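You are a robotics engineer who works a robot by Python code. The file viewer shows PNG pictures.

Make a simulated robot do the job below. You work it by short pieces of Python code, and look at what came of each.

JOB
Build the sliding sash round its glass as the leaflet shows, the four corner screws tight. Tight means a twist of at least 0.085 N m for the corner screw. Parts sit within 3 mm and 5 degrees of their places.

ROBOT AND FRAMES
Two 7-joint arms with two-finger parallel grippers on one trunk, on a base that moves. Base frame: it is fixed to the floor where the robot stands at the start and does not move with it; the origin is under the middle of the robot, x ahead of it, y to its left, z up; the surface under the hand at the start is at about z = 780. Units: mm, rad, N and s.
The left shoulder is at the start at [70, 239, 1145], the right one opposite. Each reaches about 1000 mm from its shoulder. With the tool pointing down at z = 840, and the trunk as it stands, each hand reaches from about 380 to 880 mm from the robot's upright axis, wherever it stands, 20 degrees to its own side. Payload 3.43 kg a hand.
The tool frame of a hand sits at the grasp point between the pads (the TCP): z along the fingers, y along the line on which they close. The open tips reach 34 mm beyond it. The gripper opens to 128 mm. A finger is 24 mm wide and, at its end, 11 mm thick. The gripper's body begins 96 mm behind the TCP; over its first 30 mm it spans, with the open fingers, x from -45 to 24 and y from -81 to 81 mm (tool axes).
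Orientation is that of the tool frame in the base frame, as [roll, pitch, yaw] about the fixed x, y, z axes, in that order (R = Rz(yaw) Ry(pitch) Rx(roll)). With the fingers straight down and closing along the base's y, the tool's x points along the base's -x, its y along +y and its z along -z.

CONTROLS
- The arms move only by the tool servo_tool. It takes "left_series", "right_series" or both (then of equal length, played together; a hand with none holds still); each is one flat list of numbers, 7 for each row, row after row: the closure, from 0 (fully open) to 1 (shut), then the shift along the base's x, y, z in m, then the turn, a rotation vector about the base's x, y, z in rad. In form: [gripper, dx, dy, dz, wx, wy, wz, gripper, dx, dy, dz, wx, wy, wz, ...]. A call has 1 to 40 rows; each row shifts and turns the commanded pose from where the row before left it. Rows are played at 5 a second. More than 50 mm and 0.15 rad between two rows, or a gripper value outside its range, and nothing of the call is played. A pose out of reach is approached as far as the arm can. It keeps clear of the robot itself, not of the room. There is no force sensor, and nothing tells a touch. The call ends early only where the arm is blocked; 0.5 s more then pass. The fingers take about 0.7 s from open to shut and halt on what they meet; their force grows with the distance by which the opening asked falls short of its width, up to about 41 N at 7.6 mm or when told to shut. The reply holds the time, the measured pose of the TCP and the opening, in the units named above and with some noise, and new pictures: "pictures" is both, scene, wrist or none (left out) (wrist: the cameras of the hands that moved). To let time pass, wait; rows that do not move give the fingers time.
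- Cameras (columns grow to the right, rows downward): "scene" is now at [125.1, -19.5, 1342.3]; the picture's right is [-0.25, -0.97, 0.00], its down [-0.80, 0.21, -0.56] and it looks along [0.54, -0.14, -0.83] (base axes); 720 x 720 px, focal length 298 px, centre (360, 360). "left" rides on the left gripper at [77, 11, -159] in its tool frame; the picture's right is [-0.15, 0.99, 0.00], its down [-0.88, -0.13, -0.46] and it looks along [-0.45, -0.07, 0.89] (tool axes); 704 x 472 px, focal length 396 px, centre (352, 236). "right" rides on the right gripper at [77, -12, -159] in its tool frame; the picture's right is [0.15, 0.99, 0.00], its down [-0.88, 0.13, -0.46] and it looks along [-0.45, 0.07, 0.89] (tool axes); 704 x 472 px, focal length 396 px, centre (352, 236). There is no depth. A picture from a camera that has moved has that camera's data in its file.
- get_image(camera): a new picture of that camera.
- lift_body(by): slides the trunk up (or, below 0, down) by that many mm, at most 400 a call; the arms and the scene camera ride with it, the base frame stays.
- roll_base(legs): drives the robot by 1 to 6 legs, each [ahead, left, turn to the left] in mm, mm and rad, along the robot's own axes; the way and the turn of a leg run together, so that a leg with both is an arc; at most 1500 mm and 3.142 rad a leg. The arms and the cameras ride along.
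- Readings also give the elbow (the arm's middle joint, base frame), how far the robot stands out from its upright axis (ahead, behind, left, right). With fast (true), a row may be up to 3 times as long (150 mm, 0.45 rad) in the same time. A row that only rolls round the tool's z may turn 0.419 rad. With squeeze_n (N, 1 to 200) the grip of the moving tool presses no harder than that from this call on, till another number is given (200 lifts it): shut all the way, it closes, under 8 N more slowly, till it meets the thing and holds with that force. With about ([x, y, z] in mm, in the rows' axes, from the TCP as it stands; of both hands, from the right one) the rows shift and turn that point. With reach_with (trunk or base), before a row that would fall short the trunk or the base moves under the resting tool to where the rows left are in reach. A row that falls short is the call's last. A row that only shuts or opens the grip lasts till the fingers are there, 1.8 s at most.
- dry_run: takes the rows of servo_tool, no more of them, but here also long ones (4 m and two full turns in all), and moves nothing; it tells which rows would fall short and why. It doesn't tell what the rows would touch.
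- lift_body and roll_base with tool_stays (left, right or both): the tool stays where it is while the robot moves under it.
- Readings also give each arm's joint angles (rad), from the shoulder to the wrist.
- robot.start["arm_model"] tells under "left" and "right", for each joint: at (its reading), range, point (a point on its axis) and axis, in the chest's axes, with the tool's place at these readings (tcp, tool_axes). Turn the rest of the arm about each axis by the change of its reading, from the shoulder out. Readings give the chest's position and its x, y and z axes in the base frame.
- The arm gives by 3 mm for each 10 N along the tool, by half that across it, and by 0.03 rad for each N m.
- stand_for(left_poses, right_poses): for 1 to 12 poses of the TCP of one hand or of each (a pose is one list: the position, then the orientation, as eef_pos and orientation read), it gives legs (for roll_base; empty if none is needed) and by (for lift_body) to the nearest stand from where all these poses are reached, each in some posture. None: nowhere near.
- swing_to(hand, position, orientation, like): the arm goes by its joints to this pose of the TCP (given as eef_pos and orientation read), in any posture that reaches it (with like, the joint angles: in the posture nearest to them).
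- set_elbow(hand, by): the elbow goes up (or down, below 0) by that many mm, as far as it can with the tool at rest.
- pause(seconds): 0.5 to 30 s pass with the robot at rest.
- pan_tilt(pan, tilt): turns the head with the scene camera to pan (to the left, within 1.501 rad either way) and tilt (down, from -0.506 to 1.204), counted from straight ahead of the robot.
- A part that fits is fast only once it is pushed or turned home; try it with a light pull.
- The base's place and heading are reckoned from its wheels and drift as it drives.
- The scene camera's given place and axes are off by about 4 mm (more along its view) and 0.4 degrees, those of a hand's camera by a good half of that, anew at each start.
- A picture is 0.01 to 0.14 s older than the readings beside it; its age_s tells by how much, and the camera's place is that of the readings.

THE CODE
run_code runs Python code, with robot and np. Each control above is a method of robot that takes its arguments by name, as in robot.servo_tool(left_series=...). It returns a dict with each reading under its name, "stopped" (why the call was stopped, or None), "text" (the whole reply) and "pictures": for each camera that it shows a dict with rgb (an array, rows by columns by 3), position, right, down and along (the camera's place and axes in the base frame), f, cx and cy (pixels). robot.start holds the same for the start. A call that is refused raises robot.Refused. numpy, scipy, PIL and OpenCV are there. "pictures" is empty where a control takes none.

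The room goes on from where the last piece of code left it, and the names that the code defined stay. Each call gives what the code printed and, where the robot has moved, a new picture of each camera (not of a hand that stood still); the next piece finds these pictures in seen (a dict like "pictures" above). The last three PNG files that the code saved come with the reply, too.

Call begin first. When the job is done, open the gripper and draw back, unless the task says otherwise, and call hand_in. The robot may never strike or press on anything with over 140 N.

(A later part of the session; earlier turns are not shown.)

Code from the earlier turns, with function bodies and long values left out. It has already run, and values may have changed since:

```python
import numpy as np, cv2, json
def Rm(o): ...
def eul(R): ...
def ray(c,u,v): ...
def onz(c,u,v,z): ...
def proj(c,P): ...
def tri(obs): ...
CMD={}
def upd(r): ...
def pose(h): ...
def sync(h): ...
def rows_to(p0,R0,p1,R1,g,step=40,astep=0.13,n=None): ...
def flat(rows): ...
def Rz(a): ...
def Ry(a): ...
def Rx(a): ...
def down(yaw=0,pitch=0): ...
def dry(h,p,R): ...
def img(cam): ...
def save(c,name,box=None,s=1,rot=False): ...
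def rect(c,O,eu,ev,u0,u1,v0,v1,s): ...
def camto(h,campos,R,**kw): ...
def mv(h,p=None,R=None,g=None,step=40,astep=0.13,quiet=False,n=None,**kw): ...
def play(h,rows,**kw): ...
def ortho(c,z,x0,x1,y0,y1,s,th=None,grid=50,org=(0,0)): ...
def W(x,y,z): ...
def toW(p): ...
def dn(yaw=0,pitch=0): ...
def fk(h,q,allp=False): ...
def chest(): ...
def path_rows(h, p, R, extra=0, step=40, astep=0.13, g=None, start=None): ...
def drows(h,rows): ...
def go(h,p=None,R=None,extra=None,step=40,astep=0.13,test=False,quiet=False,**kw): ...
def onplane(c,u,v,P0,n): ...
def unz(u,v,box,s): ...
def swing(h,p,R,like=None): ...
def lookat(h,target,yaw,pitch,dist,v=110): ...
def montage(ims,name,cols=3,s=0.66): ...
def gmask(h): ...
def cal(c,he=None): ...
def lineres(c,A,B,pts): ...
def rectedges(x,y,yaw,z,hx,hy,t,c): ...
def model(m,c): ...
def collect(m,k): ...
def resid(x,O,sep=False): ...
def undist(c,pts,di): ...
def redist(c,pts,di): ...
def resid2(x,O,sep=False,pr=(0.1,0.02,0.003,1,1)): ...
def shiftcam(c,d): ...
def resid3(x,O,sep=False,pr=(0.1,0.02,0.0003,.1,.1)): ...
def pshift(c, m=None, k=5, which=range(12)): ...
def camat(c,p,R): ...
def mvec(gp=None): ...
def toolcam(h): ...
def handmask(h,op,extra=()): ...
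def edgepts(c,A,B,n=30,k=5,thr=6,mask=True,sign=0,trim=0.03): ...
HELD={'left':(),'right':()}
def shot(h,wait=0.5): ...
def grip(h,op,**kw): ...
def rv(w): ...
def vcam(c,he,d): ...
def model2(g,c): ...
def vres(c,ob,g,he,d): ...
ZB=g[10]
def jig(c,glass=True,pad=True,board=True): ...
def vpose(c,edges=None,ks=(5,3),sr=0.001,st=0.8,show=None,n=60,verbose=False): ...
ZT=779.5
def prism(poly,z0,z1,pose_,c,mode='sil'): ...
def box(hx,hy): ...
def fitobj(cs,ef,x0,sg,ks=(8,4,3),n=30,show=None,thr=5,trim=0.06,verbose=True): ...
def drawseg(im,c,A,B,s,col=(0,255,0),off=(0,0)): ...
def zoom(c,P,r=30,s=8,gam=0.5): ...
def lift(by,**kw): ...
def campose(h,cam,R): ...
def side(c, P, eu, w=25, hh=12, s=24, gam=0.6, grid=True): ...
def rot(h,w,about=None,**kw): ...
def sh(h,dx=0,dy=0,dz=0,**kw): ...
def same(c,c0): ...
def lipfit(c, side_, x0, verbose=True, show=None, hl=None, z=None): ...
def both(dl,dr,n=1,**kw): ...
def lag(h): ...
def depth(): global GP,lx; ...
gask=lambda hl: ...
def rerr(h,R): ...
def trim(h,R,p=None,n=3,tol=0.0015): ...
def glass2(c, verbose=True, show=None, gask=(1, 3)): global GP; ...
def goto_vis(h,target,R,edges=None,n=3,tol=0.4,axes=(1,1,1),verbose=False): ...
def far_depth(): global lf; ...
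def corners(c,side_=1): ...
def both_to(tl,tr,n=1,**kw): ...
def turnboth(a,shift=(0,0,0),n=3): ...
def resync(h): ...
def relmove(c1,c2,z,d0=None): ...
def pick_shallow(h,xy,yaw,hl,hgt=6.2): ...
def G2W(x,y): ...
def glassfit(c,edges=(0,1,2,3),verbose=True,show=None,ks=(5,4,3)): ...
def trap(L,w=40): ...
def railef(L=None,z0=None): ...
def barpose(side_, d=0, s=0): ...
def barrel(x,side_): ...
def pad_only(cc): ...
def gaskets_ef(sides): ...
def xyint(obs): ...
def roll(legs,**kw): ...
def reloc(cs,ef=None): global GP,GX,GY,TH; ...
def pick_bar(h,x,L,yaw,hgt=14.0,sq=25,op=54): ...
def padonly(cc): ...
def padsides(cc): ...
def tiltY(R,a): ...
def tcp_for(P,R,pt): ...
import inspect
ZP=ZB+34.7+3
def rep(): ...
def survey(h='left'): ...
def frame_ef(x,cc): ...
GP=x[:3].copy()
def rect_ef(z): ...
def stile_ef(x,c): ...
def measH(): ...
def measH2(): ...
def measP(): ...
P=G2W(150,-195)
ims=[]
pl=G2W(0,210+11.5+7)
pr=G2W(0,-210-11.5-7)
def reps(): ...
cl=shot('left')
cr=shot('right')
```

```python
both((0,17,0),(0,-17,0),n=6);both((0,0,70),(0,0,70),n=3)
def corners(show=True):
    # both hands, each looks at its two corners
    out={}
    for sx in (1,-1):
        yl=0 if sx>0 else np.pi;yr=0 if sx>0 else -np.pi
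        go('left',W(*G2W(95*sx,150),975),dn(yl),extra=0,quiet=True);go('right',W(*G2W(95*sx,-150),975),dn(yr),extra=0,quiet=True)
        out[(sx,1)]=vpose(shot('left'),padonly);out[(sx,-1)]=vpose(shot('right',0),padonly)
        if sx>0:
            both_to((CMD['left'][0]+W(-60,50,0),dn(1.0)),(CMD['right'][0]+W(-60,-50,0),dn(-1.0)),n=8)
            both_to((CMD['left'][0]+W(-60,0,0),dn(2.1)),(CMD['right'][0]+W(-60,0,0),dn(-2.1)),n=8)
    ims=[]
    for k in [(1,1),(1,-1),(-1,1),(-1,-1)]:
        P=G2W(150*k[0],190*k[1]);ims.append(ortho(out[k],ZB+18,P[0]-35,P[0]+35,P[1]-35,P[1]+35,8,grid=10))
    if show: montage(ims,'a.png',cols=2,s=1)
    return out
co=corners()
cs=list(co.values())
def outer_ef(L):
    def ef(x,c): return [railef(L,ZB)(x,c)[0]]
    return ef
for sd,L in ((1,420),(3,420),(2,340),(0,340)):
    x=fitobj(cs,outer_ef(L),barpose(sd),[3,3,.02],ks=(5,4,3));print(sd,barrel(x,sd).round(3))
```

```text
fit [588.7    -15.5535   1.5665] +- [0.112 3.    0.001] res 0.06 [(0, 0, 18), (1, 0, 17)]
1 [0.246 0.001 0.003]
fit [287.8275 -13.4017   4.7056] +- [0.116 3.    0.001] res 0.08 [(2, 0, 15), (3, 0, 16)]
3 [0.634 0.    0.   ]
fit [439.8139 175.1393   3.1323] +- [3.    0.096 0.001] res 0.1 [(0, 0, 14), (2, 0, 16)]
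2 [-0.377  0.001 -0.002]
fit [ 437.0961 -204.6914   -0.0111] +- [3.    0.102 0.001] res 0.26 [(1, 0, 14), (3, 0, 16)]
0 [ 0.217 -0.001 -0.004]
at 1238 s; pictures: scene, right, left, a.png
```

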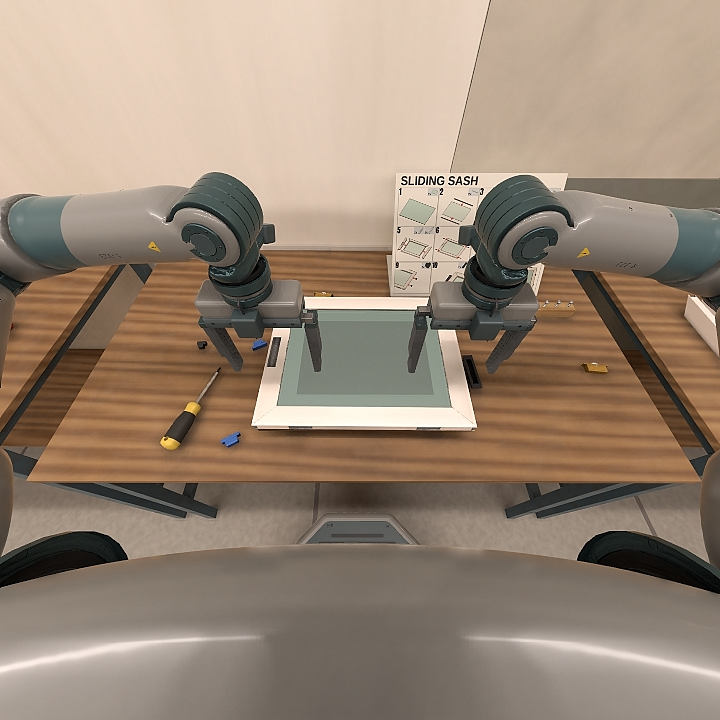

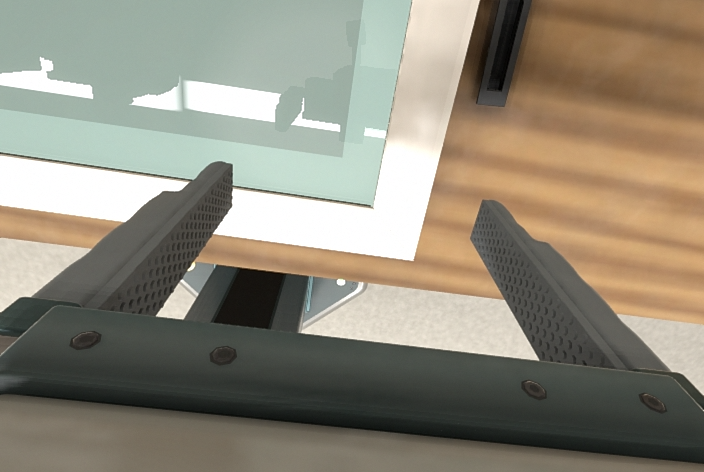

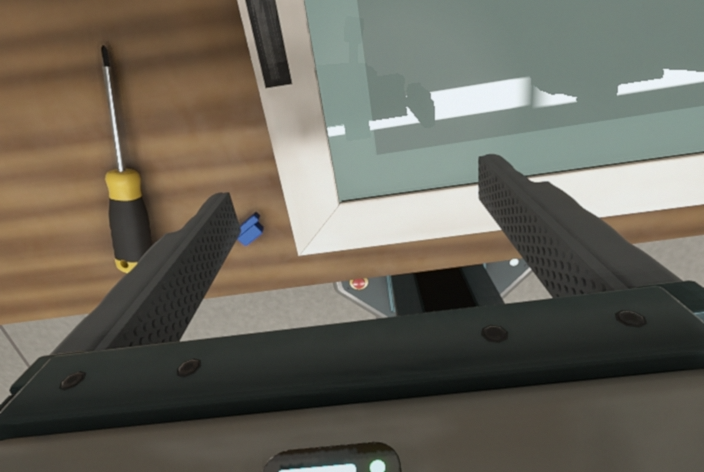

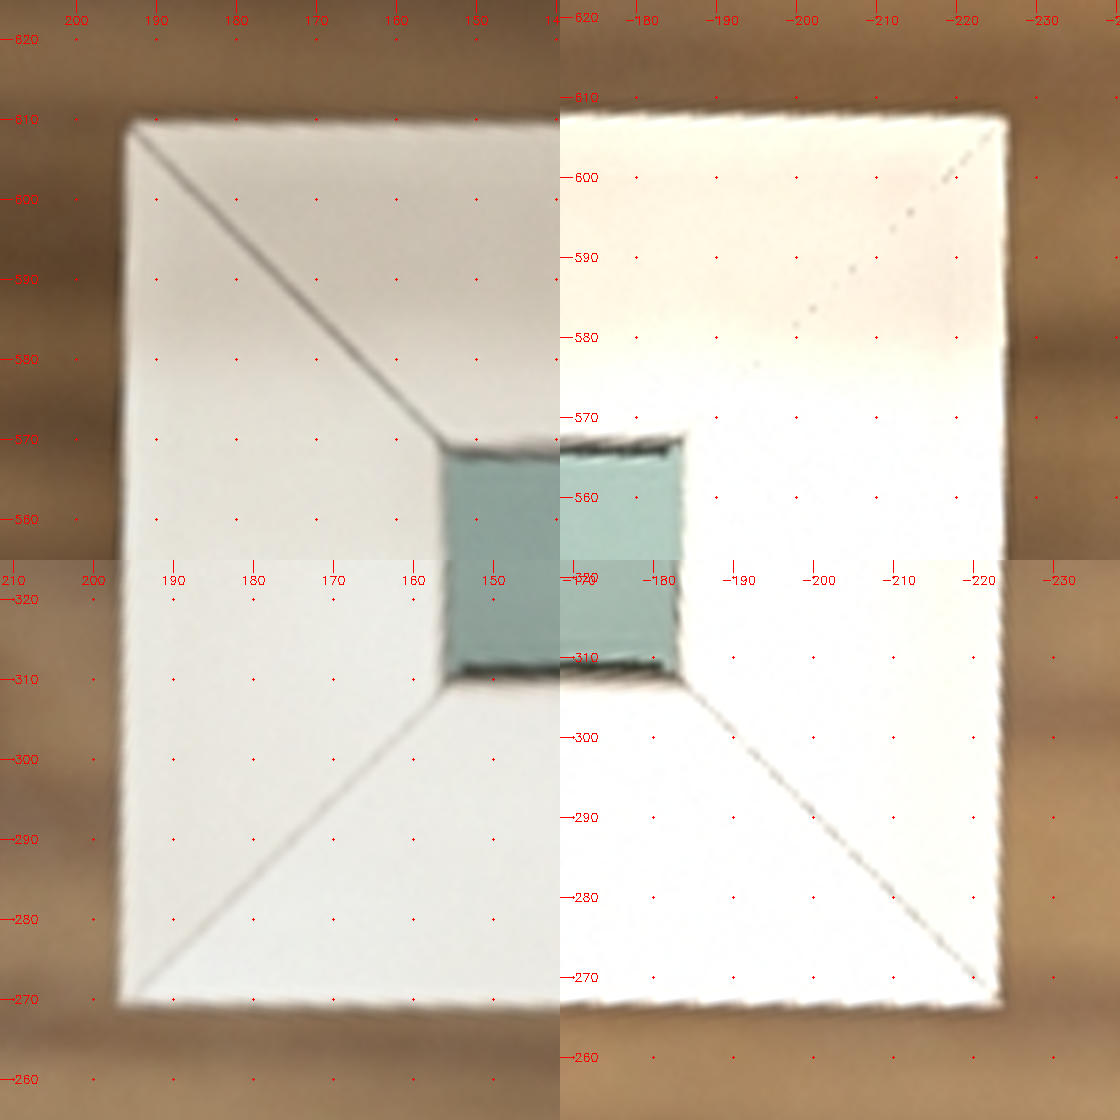

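```python
go('left',W(420,330,1000),dn(np.pi/2),extra=0,quiet=True)
go('right',W(420,-330,980),dn(-np.pi/2),extra=0,quiet=True)
go('right',W(520,-480,960),dn(0,0.3),extra=0,quiet=True)
SC=[]
for (x_,y_,z_,yw,pt) in [(600,-510,880,0,0.3),(600,-510,865,0,0.8)]:
    go('right',W(x_,y_,z_),dn(yw,pt),extra=0,step=25);SC.append(shot('right'))
save(np.vstack([cv2.resize(c['rgb'][100:330,200:520],None,fx=4,fy=4,interpolation=cv2.INTER_CUBIC)[::-1,::-1] for c in SC[1:]]),'a.png')
save(np.vstack([cv2.resize(c['rgb'][100:330,200:520],None,fx=4,fy=4,interpolation=cv2.INTER_CUBIC)[::-1,::-1] for c in SC[:1]]),'b.png')
```

```text
right W [ 598.8 -509.3  880.5] err [-1.2  0.7  0.5] [ 0.002  0.006 -0.004] q [ 1.19  1.12 -1.2   1.54 -1.85  1.32 -2.73] t 1249.2
right W [ 598.8 -511.5  865.1] err [-1.2 -1.5  0.1] [ 0.005 -0.    -0.003] q [ 0.92  1.3  -1.17  1.82 -2.33  0.74 -2.35] t 1251.0
at 1251 s; pictures: scene, right, left, a.png, b.png
```

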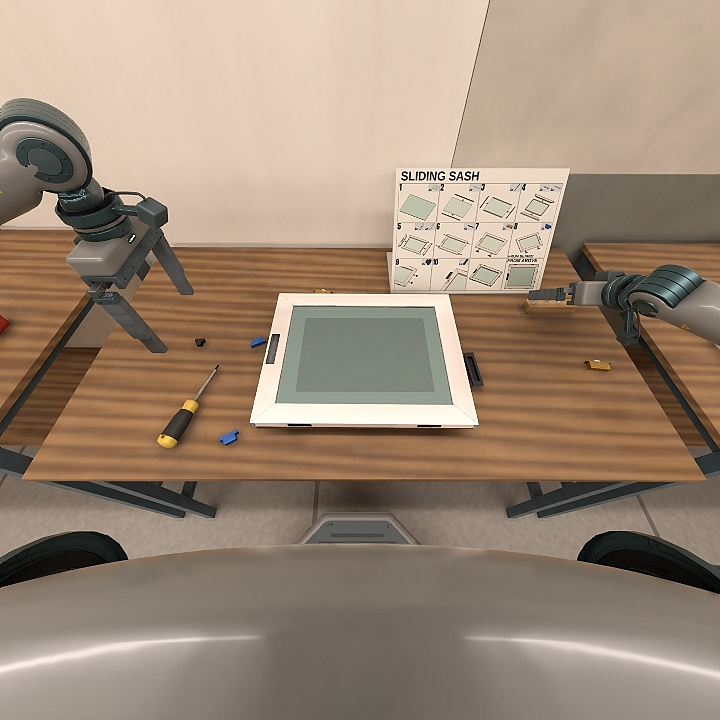

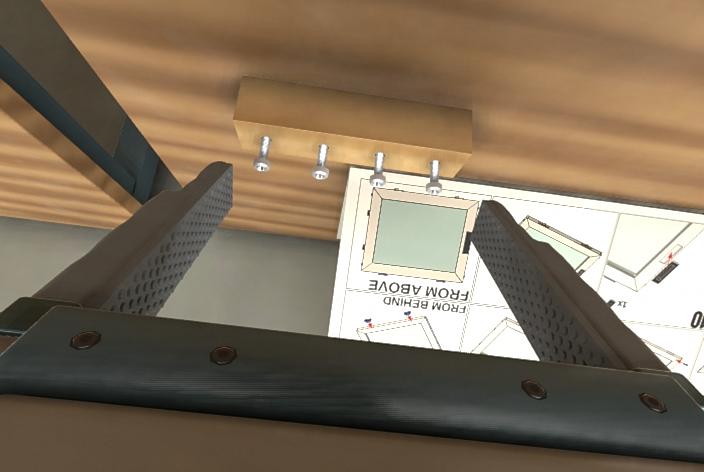

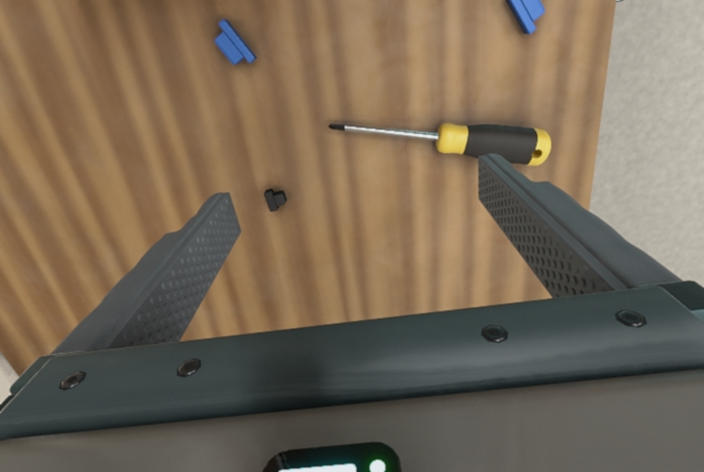

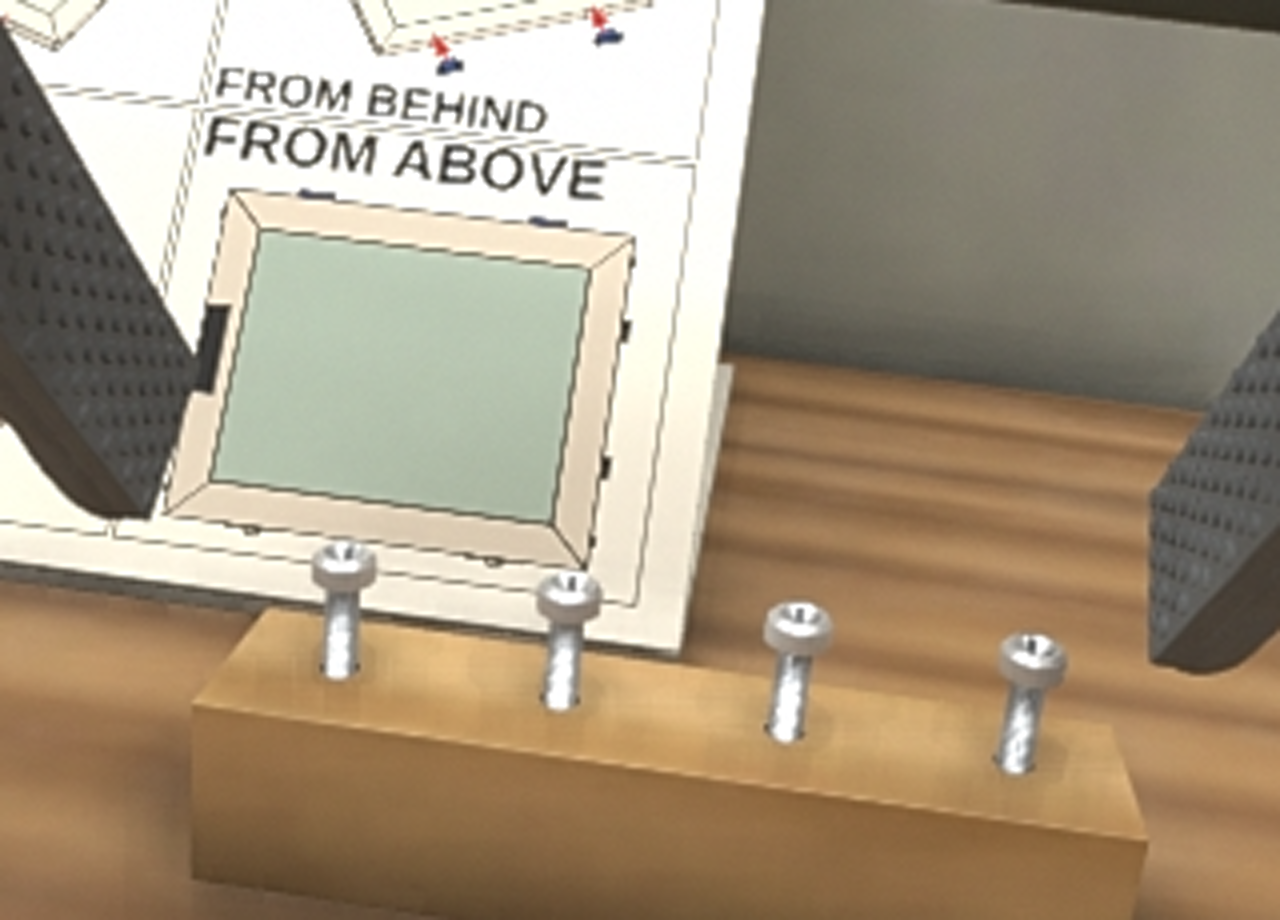

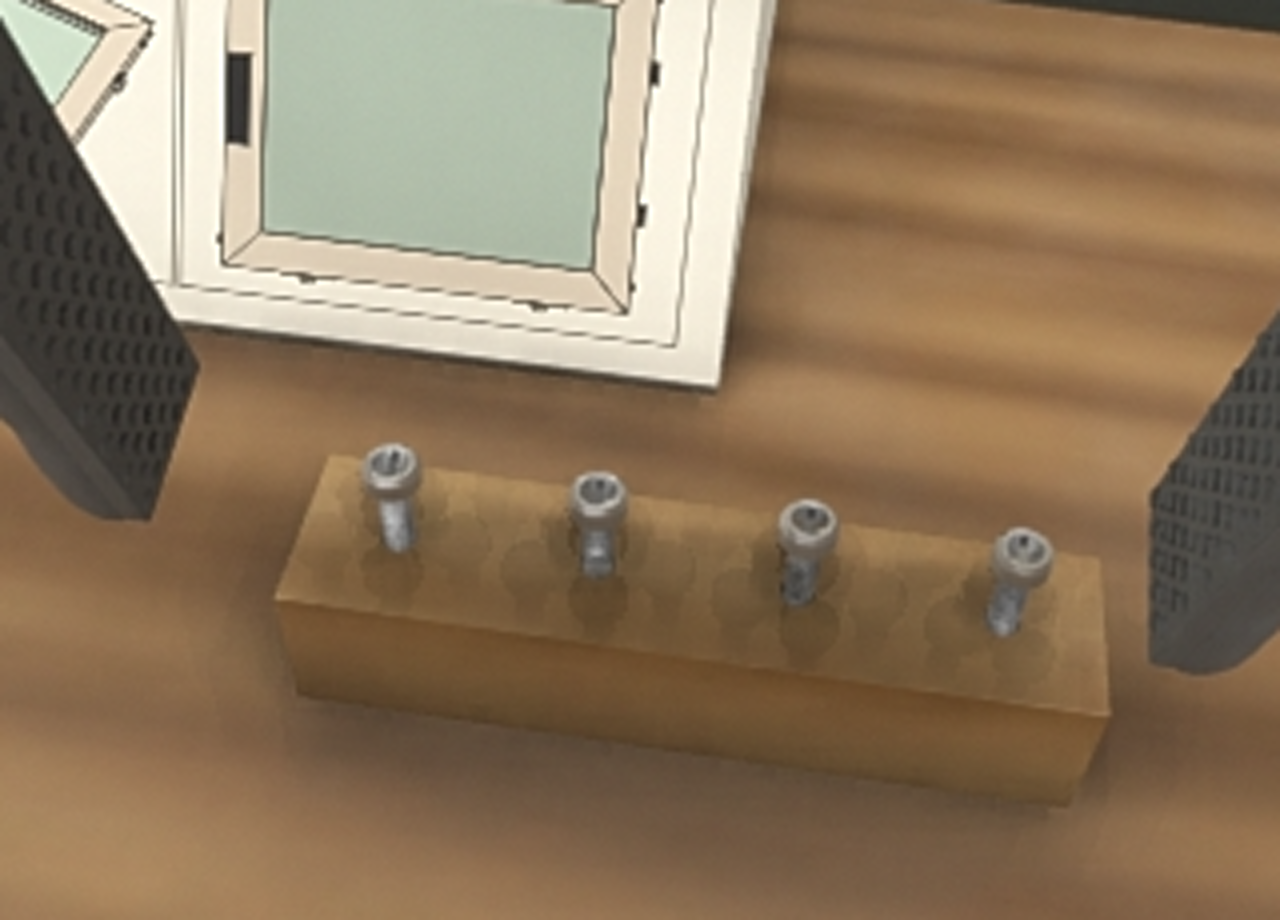

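```python
uz=lambda a,b:(520-a/4,330-b/4)
H0=[(392,463),(599,491),(809,519),(1024,547)];H1=[(345,553),(570,583),(799,613),(1033,644)]
J0=[(399,542),(598,567),(797,595),(1004,626)];J1=[(340,670),(561,701),(786,732),(1015,763)]
for A,B in ((H0,H1),(J0,J1)):
    for a,b in zip(A,B):
        P,r=tri([(SC[0],*uz(*a)),(SC[1],*uz(*b))]);print(toW(P).round(1),r)
for a,b in (((277,597),(194,705)),((1109,715),(1146,841)),((298,694),(193,878))):
    P,r=tri([(SC[0],*uz(*a)),(SC[1],*uz(*b))]);print('blk',toW(P).round(1),r)
print('dist',np.linalg.norm(SC[1]['position']-W(622,-500,828)))
go('right',W(520,-480,930),dn(0,0.4),extra=0,quiet=True)
R=dn(np.pi/2,1.0)
for ex in (0,1,-1): print(go('right',W(440,-330,900),R,extra=ex,test=True))
```

```text
[ 628.4 -468.3  826.7] [[-1.1, -0.0], [1.2, 0.2]]
[ 628.1 -500.1  826.9] [[-1.2, -0.1], [1.3, 0.2]]
[ 627.9 -531.8  827.2] [[-1.2, -0.2], [1.3, 0.2]]
[ 627.9 -563.5  827.3] [[-1.2, -0.2], [1.3, 0.2]]
[ 626.8 -468.6  809.3] [[-1.4, -0.0], [1.5, 0.2]]
[ 627.4 -500.3  809. ] [[-1.2, -0.1], [1.4, 0.2]]
[ 626.9 -532.   809.4] [[-1.4, -0.2], [1.6, 0.2]]
[ 625.8 -563.8  810.3] [[-1.0, -0.2], [1.1, 0.1]]
blk [ 614.2 -452.4  808.1] [[-1.3, 0.0], [1.4, 0.2]]
blk [ 613.3 -579.5  808.8] [[-1.0, -0.3], [1.2, 0.2]]
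blk [ 614.2 -452.3  780.8] [[-1.4, 0.0], [1.7, 0.2]]
dist 214.41120687021956
extra 0 right hand would fall short: row 5, 6, 7, 8, 9, 10, 11, 12, 13, 14 (row 5: joint 7 at its end (1 is at the shoulder); short by 11.0 mm and 0.122 rad; another posture of the arm reaches the last pose; with reach_with the robot looks for a place from which the rows are in reach)
False
ok extra 1
True
extra -1 right hand would fall short: row 3, 4, 5, 6, 7, 8, 9, 10, 11, 12, 13, 14, 26, 27, 28, 29, 30 (row 3: joint 7 at its end (1 is at the shoulder); short by 6.0 mm and 0.262 rad; another posture of the arm reaches the last pose; with reach_with the robot looks for a place from which the rows are in reach)
False
at 1253 s; pictures: scene, right
```

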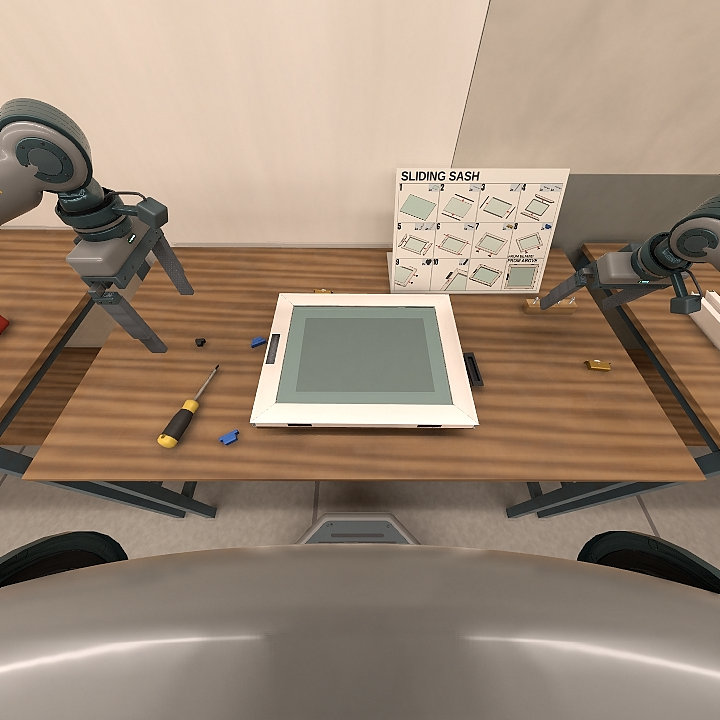

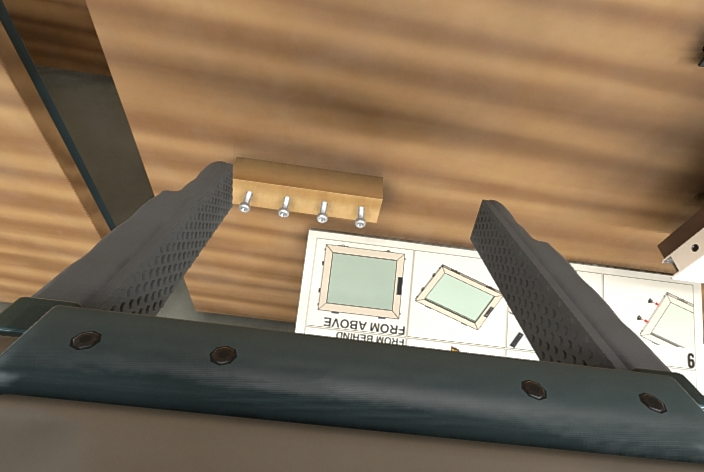

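```python
go('right',W(430,-420,980),dn(-1.5),extra=0,quiet=True)
go('right',W(400,-380,1000),dn(-3.0),extra=0,quiet=True)
go('right',W(400,-350,1000),dn(-4.3,0.1),extra=0,quiet=True)
R=dn(np.pi/2+GP[2],1.4)
hN=np.r_[G2W(-142,-210),ZB+9];hF=np.r_[G2W(142,-210),ZB+9]
p,R=campose('right',W(*(hN+[0,-130,0])),R);print(toW(p))
go('right',p+W(0,-60,90),R,extra=0)
go('right',p,R,extra=0,step=20)
c=shot('right');save(side(c,hN,(1,0,0),w=30,hh=14,s=20),'a.png')
```

```text
[ 282.3976 -182.7837  897.7411]
right W [ 282.5 -244.6  989.7] err [ 0.1 -1.9  2. ] [ 0.002 -0.001 -0.004] q [ 0.81  1.57 -1.28  2.26 -0.21  0.8   1.23] t 1264.1
right W [ 281.4 -185.6  899.1] err [-1.  -2.8  1.4] [0.001 0.    0.005] q [ 0.74  1.36 -1.41  2.23 -0.28  0.61  1.11] t 1265.8
at 1266 s; pictures: scene, right, a.png
```

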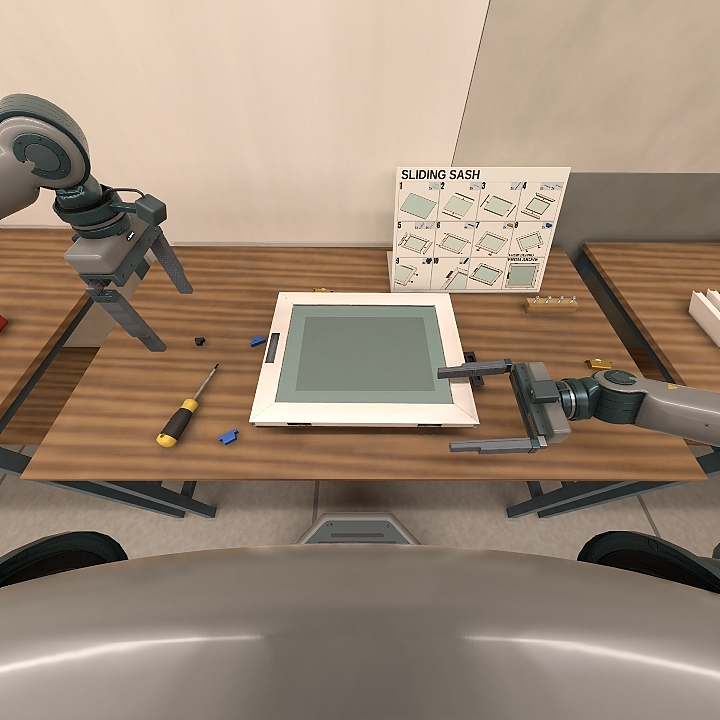

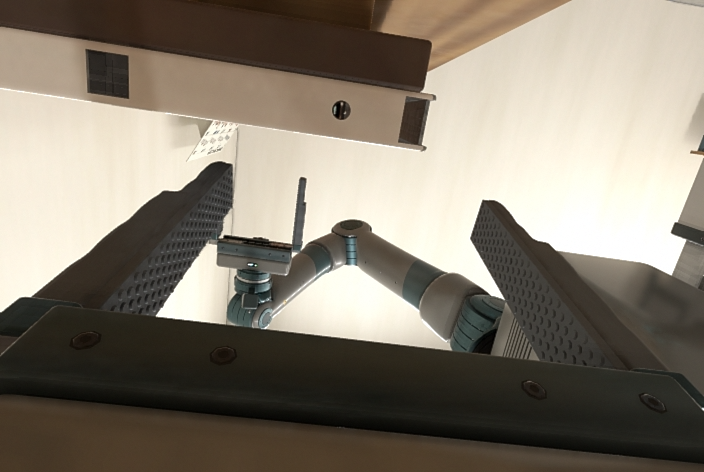

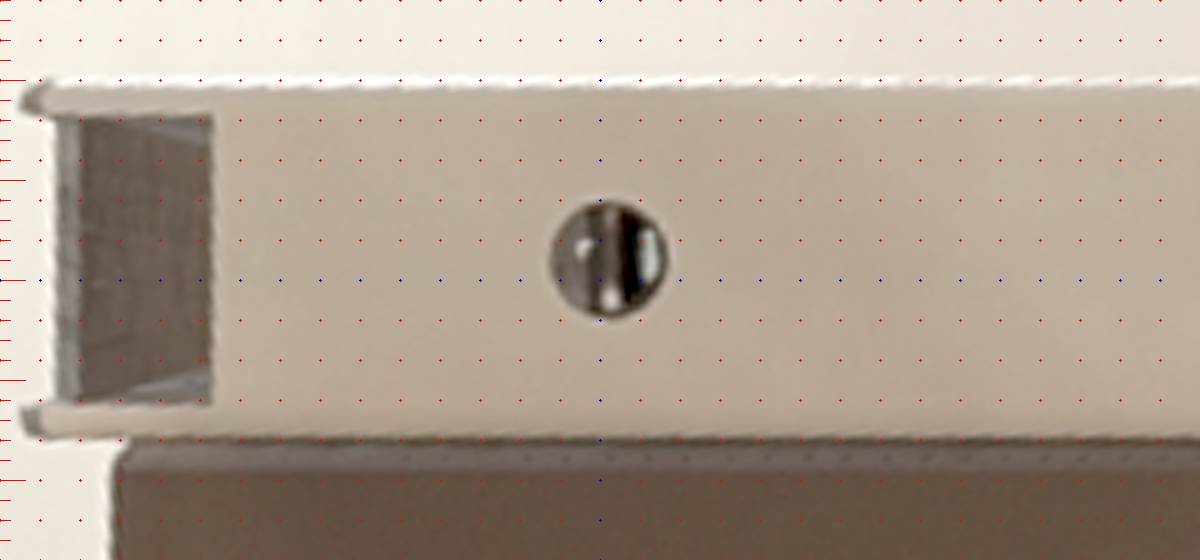

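```python
sh('right',dx=1.5,dy=65,dz=-1,step=15);c=shot('right');print(toW(c['position'])-hN)
a=side(c,hN+[0.5,0,1],(1,0,0),w=6,hh=6,s=50,gam=0.5,grid=False)
sh('right',dx=5,quiet=True);c2=shot('right');print(toW(c2['position'])-hN)
b=side(c2,hN+[0.5,0,1],(1,0,0),w=6,hh=6,s=50,gam=0.5,grid=False)
sh('right',dx=-10,quiet=True);c3=shot('right');print(toW(c3['position'])-hN)
d=side(c3,hN+[0.5,0,1],(1,0,0),w=6,hh=6,s=50,gam=0.5,grid=False)
save(np.hstack([d,a,b]),'a.png')
```

```text
right at [ 247.5 -183.7  899.3] err [-0.1 -1.6  2.6] [0.    0.    0.005] open 127.7 t 1267.8
[  2.1496 -66.612    1.6551]
[  7.6826 -67.6578  -0.6719]
[ -3.7123 -66.5458   0.4281]
at 1271 s; pictures: scene, right, a.png
```

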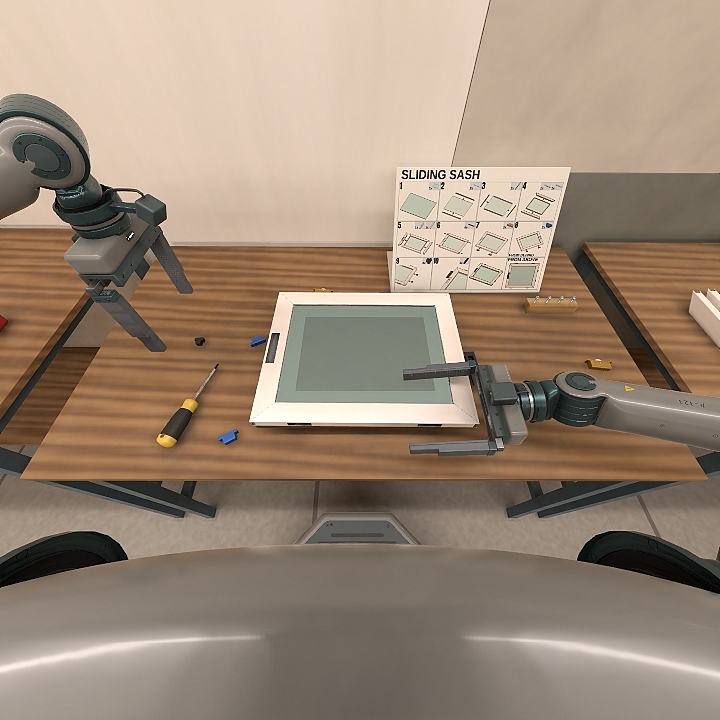

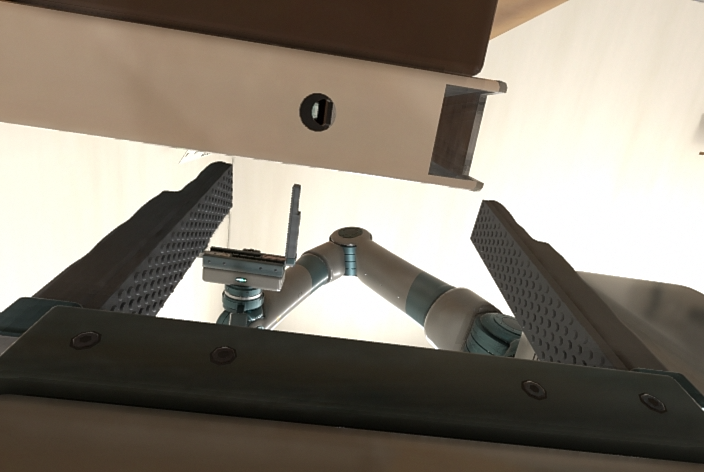

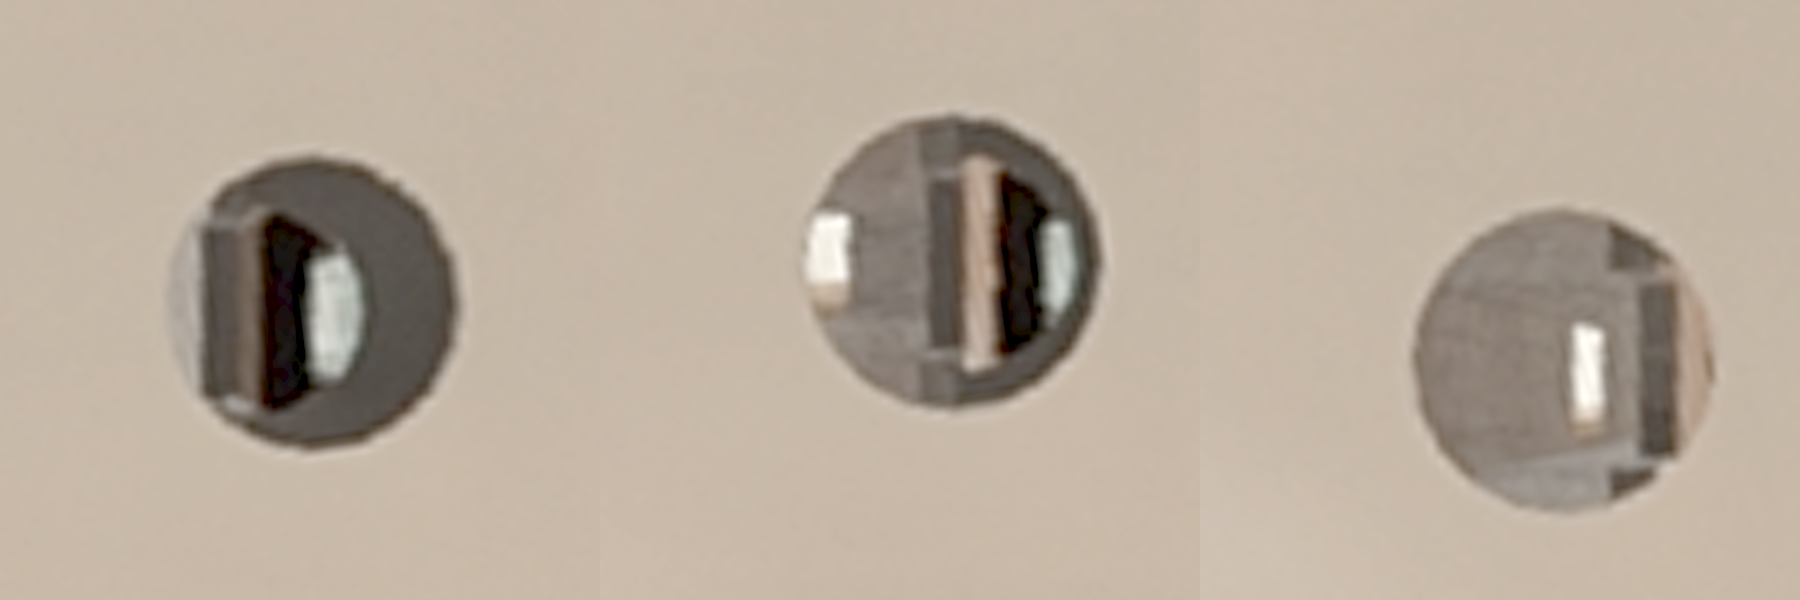

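```python
sh('right',dy=-70,step=20,quiet=True);sh('right',dy=-40,dz=100,quiet=True)
go('right',W(400,-350,1000),dn(-4.3,0.1),extra=0,quiet=True)
go('right',W(400,-380,1000),dn(-3.0),extra=0,quiet=True)
go('right',W(430,-420,980),dn(-1.5),extra=0,quiet=True)
TILT=0.45
GPT=np.array([5.0,0,30.0])   # head centre in tool frame
SCR=[np.array([627.7,y,825.5]) for y in (-468.3,-500.1,-531.8,-563.6)]
Rk=dn(0,TILT)
go('right',tcp_for(SCR[0]+[-30,0,70],Rk,GPT),Rk,extra=0,quiet=True)
grip('right',22,squeeze_n=200)
go('right',tcp_for(SCR[0]+[0,0,22],Rk,GPT),Rk,extra=0,step=20)
c=shot('right');im=c['rgb'].copy()
def mark(c,P,r=40,s=10,pts=(),gam=0.8):
    q0=proj(c,P);im=zoom(c,P,r=r,s=s,gam=gam).copy()
    for Q,col in pts:
        q=(proj(c,Q)-q0+r)*s;cv2.drawMarker(im,(int(q[0]),int(q[1])),col,cv2.MARKER_CROSS,14,1)
    return im
save(mark(c,W(*SCR[0]),r=60,s=7,pts=[(W(*(s_+[0,0,2])),(255,0,0)) for s_ in SCR]+[(W(*(s_+[0,0,-16.5])),(0,255,0)) for s_ in SCR]),'a.png')
```

```text
right W [ 617.2 -469.5  877.5] err [-1.9 -1.2  0.8] [ 0.002  0.004 -0.003] q [ 1.1   1.1  -1.13  1.66 -2.    1.22 -2.58] t 1287.1
at 1288 s; pictures: scene, right, a.png
```

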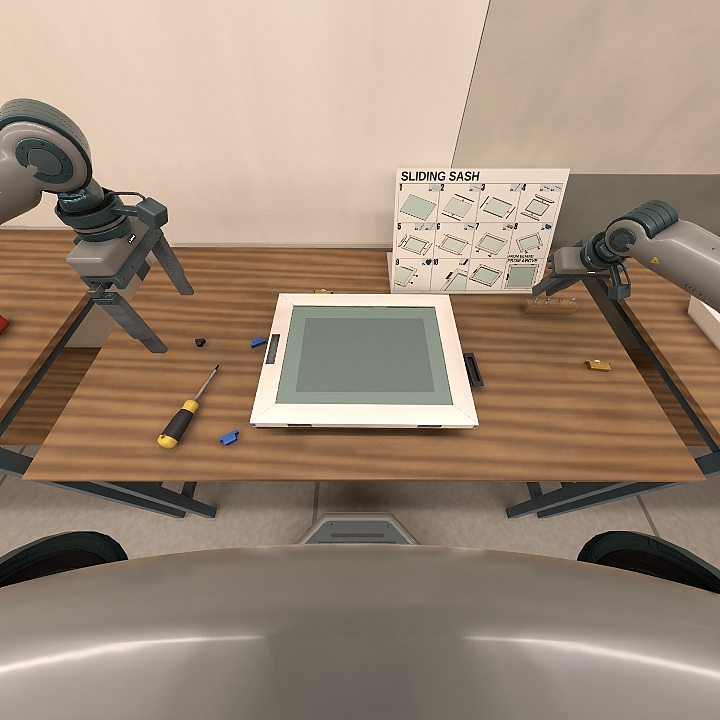

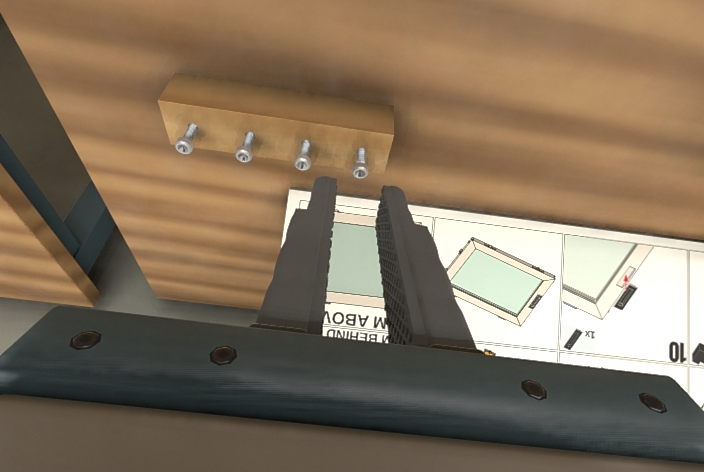

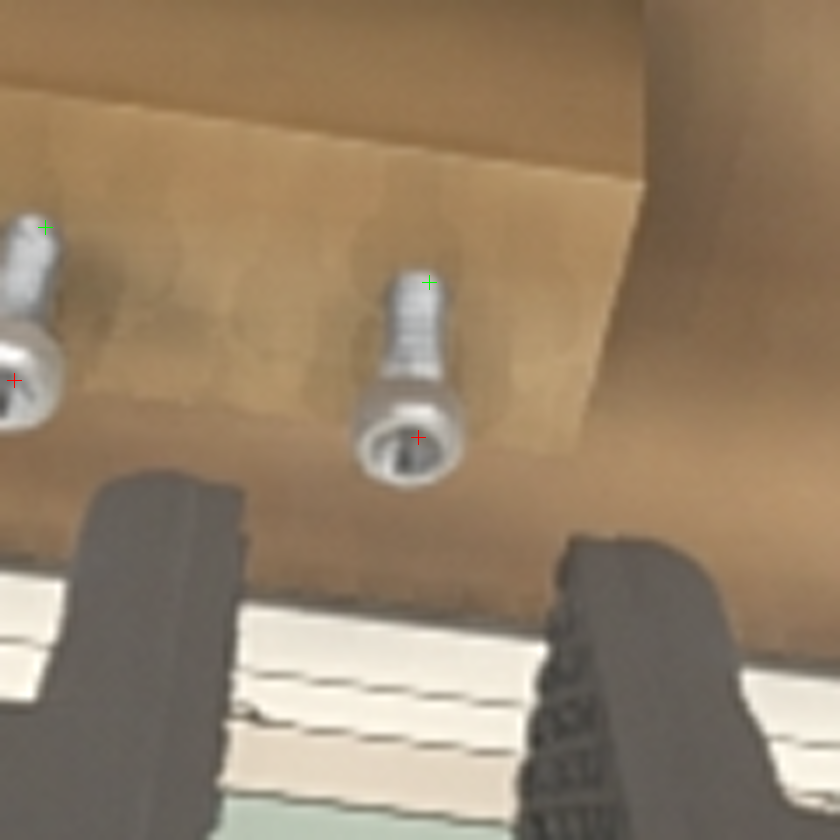

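```python
def blk_ef(x,c):
    E=[(e[0],e[1]) for e in prism(box(x[3],x[4]),ZT,x[5],x,c,mode='top')]
    Es=prism(box(x[3],x[4]),ZT,x[5],x,c,mode='sil')
    return E+[(e[0],e[1]) if e[2] else None for e in Es]
BL=fitobj(SC+[c],blk_ef,[627.7,-516,0,14,64,809],[3,3,.02,1,1,2],ks=(5,3),thr=3)
for cc in SC+[c]:
    x=fitobj([cc],blk_ef,BL,[3,3,.02,.01,.01,.01],ks=(5,3),thr=3)
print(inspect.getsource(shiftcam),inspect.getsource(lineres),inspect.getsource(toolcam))
```

```text
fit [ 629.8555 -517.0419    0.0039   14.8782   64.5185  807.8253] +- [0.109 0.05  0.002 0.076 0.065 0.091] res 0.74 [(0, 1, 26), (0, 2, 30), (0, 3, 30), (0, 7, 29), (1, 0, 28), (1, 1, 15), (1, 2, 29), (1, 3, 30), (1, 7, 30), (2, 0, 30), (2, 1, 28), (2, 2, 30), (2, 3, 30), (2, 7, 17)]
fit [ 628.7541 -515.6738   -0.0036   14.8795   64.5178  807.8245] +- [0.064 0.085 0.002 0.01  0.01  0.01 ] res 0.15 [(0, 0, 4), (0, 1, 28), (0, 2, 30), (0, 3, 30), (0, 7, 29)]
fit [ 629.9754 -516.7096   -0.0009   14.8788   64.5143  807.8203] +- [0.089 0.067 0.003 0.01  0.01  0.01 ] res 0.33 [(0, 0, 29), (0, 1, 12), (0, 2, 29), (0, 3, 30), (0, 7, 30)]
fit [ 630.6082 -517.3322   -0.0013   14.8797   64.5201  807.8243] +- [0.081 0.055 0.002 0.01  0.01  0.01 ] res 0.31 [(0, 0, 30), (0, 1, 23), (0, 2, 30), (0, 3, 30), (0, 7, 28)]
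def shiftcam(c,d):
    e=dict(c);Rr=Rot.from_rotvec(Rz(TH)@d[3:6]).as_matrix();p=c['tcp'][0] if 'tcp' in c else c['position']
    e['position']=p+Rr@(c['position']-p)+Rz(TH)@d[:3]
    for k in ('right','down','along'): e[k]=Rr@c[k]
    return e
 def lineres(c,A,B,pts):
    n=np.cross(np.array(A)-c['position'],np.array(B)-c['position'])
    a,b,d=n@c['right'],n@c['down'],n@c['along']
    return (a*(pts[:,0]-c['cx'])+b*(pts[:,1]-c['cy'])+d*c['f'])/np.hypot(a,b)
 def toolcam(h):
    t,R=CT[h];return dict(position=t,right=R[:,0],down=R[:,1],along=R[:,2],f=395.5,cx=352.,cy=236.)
at 1288 s; pictures: none, as the robot has not moved
```

```python
def headpos(c,P0,ztop=827.0,show=None):
    # template: bright/grey blob of head against the wood; centre of the head = centroid of low-saturation pixels near the head
    q=proj(c,W(*P0));r=16;s=6
    im=cv2.resize(cv2.getRectSubPix(c['rgb'],(2*r,2*r),(float(q[0])-0.5,float(q[1])-0.5)),None,fx=s,fy=s,interpolation=cv2.INTER_CUBIC).astype(float)
    return im
P=toW(onz(c,*(proj(c,W(*SCR[0]))+(np.array([409,446])/7-60)),827.0));print(P)
e=np.r_[P[:2],825.0]-toW(pose('right')[0]+pose('right')[1]@GPT);print(e)
sh('right',dx=e[0],dy=e[1],dz=e[2]+8,step=8,quiet=True)
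sh('right',dz=-8,step=4,quiet=True)
c=shot('right');Pg=c['tcp'][0]+c['tcp'][1]@GPT;print(toW(Pg),rerr('right',Rk))
save(mark(c,Pg,r=40,s=10,pts=[(Pg+W(0,0,2),(255,0,0)),(Pg+W(0,0,-16.3),(0,255,0))]),'a.png')
```

```text
[ 629.2025 -468.8793  827.    ]
[  3.6892   0.4658 -23.1778]
[ 630.0997 -468.7326  825.3778] [ 0.0014  0.004  -0.0029]
at 1290 s; pictures: scene, right, a.png
```

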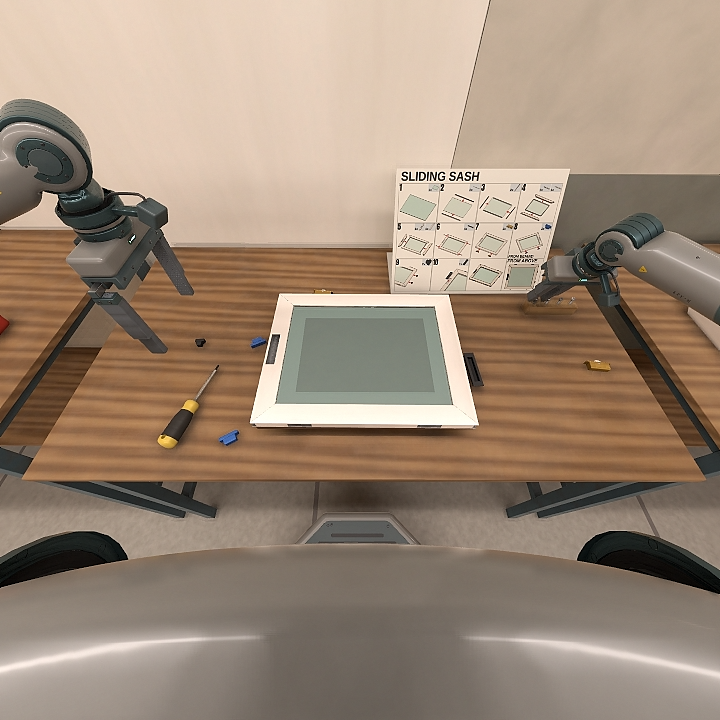

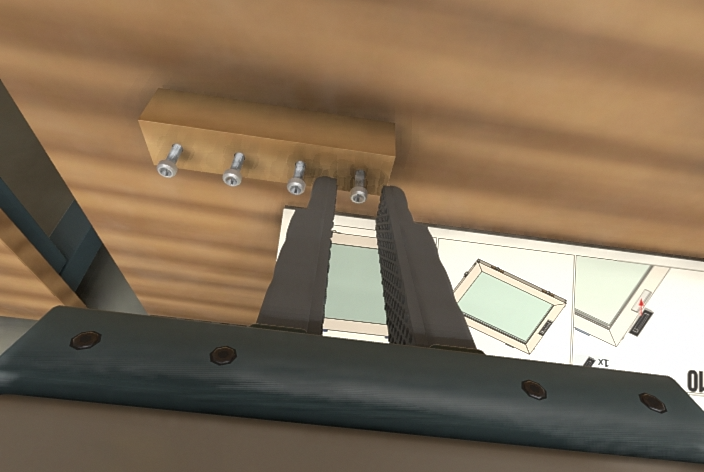

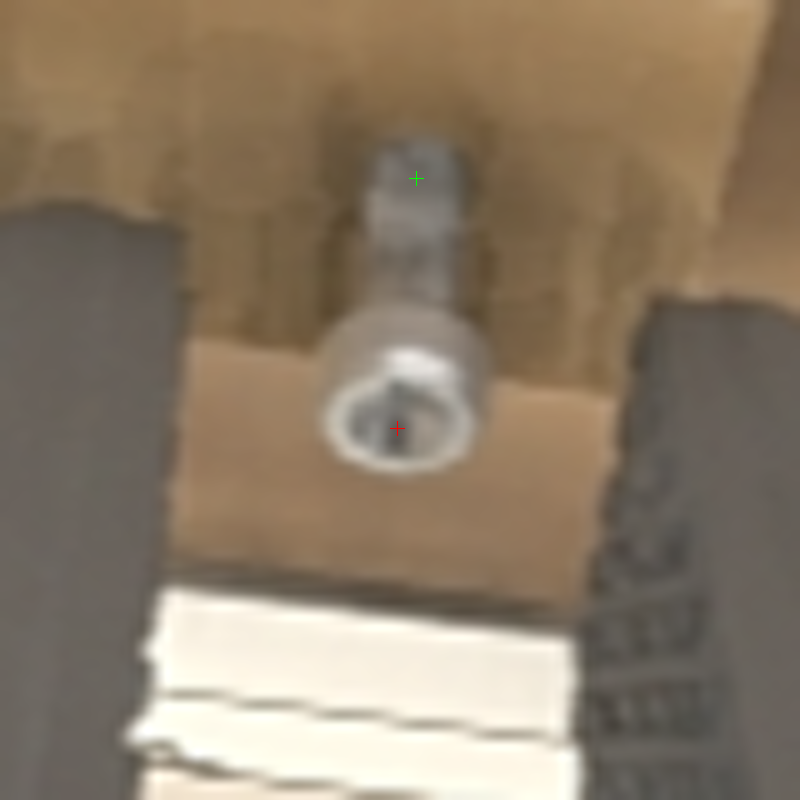

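```python
cpre=c
print(grip('right',0,squeeze_n=18))
c=shot('right');a=mark(c,c['tcp'][0]+c['tcp'][1]@GPT+W(0,0,-14),r=50,s=6)
Rp=pose('right')[1];sT=Rp.T@np.array([0,0,-1.])
sh('right',dz=12,step=4,quiet=True);sh('right',dz=28,step=7,quiet=True)
c=shot('right');Pg=c['tcp'][0]+c['tcp'][1]@GPT;print(toW(Pg),c['open'])
b=mark(c,Pg+W(0,0,-14),r=50,s=6,pts=[(Pg+W(0,0,-k),(0,255,0)) for k in (-2,10,20,30,40)])
save(np.hstack([a,b]),'a.png')
```

```text
8.1
[ 629.4492 -468.8314  863.8864] 8.0
at 1294 s; pictures: scene, right, a.png
```

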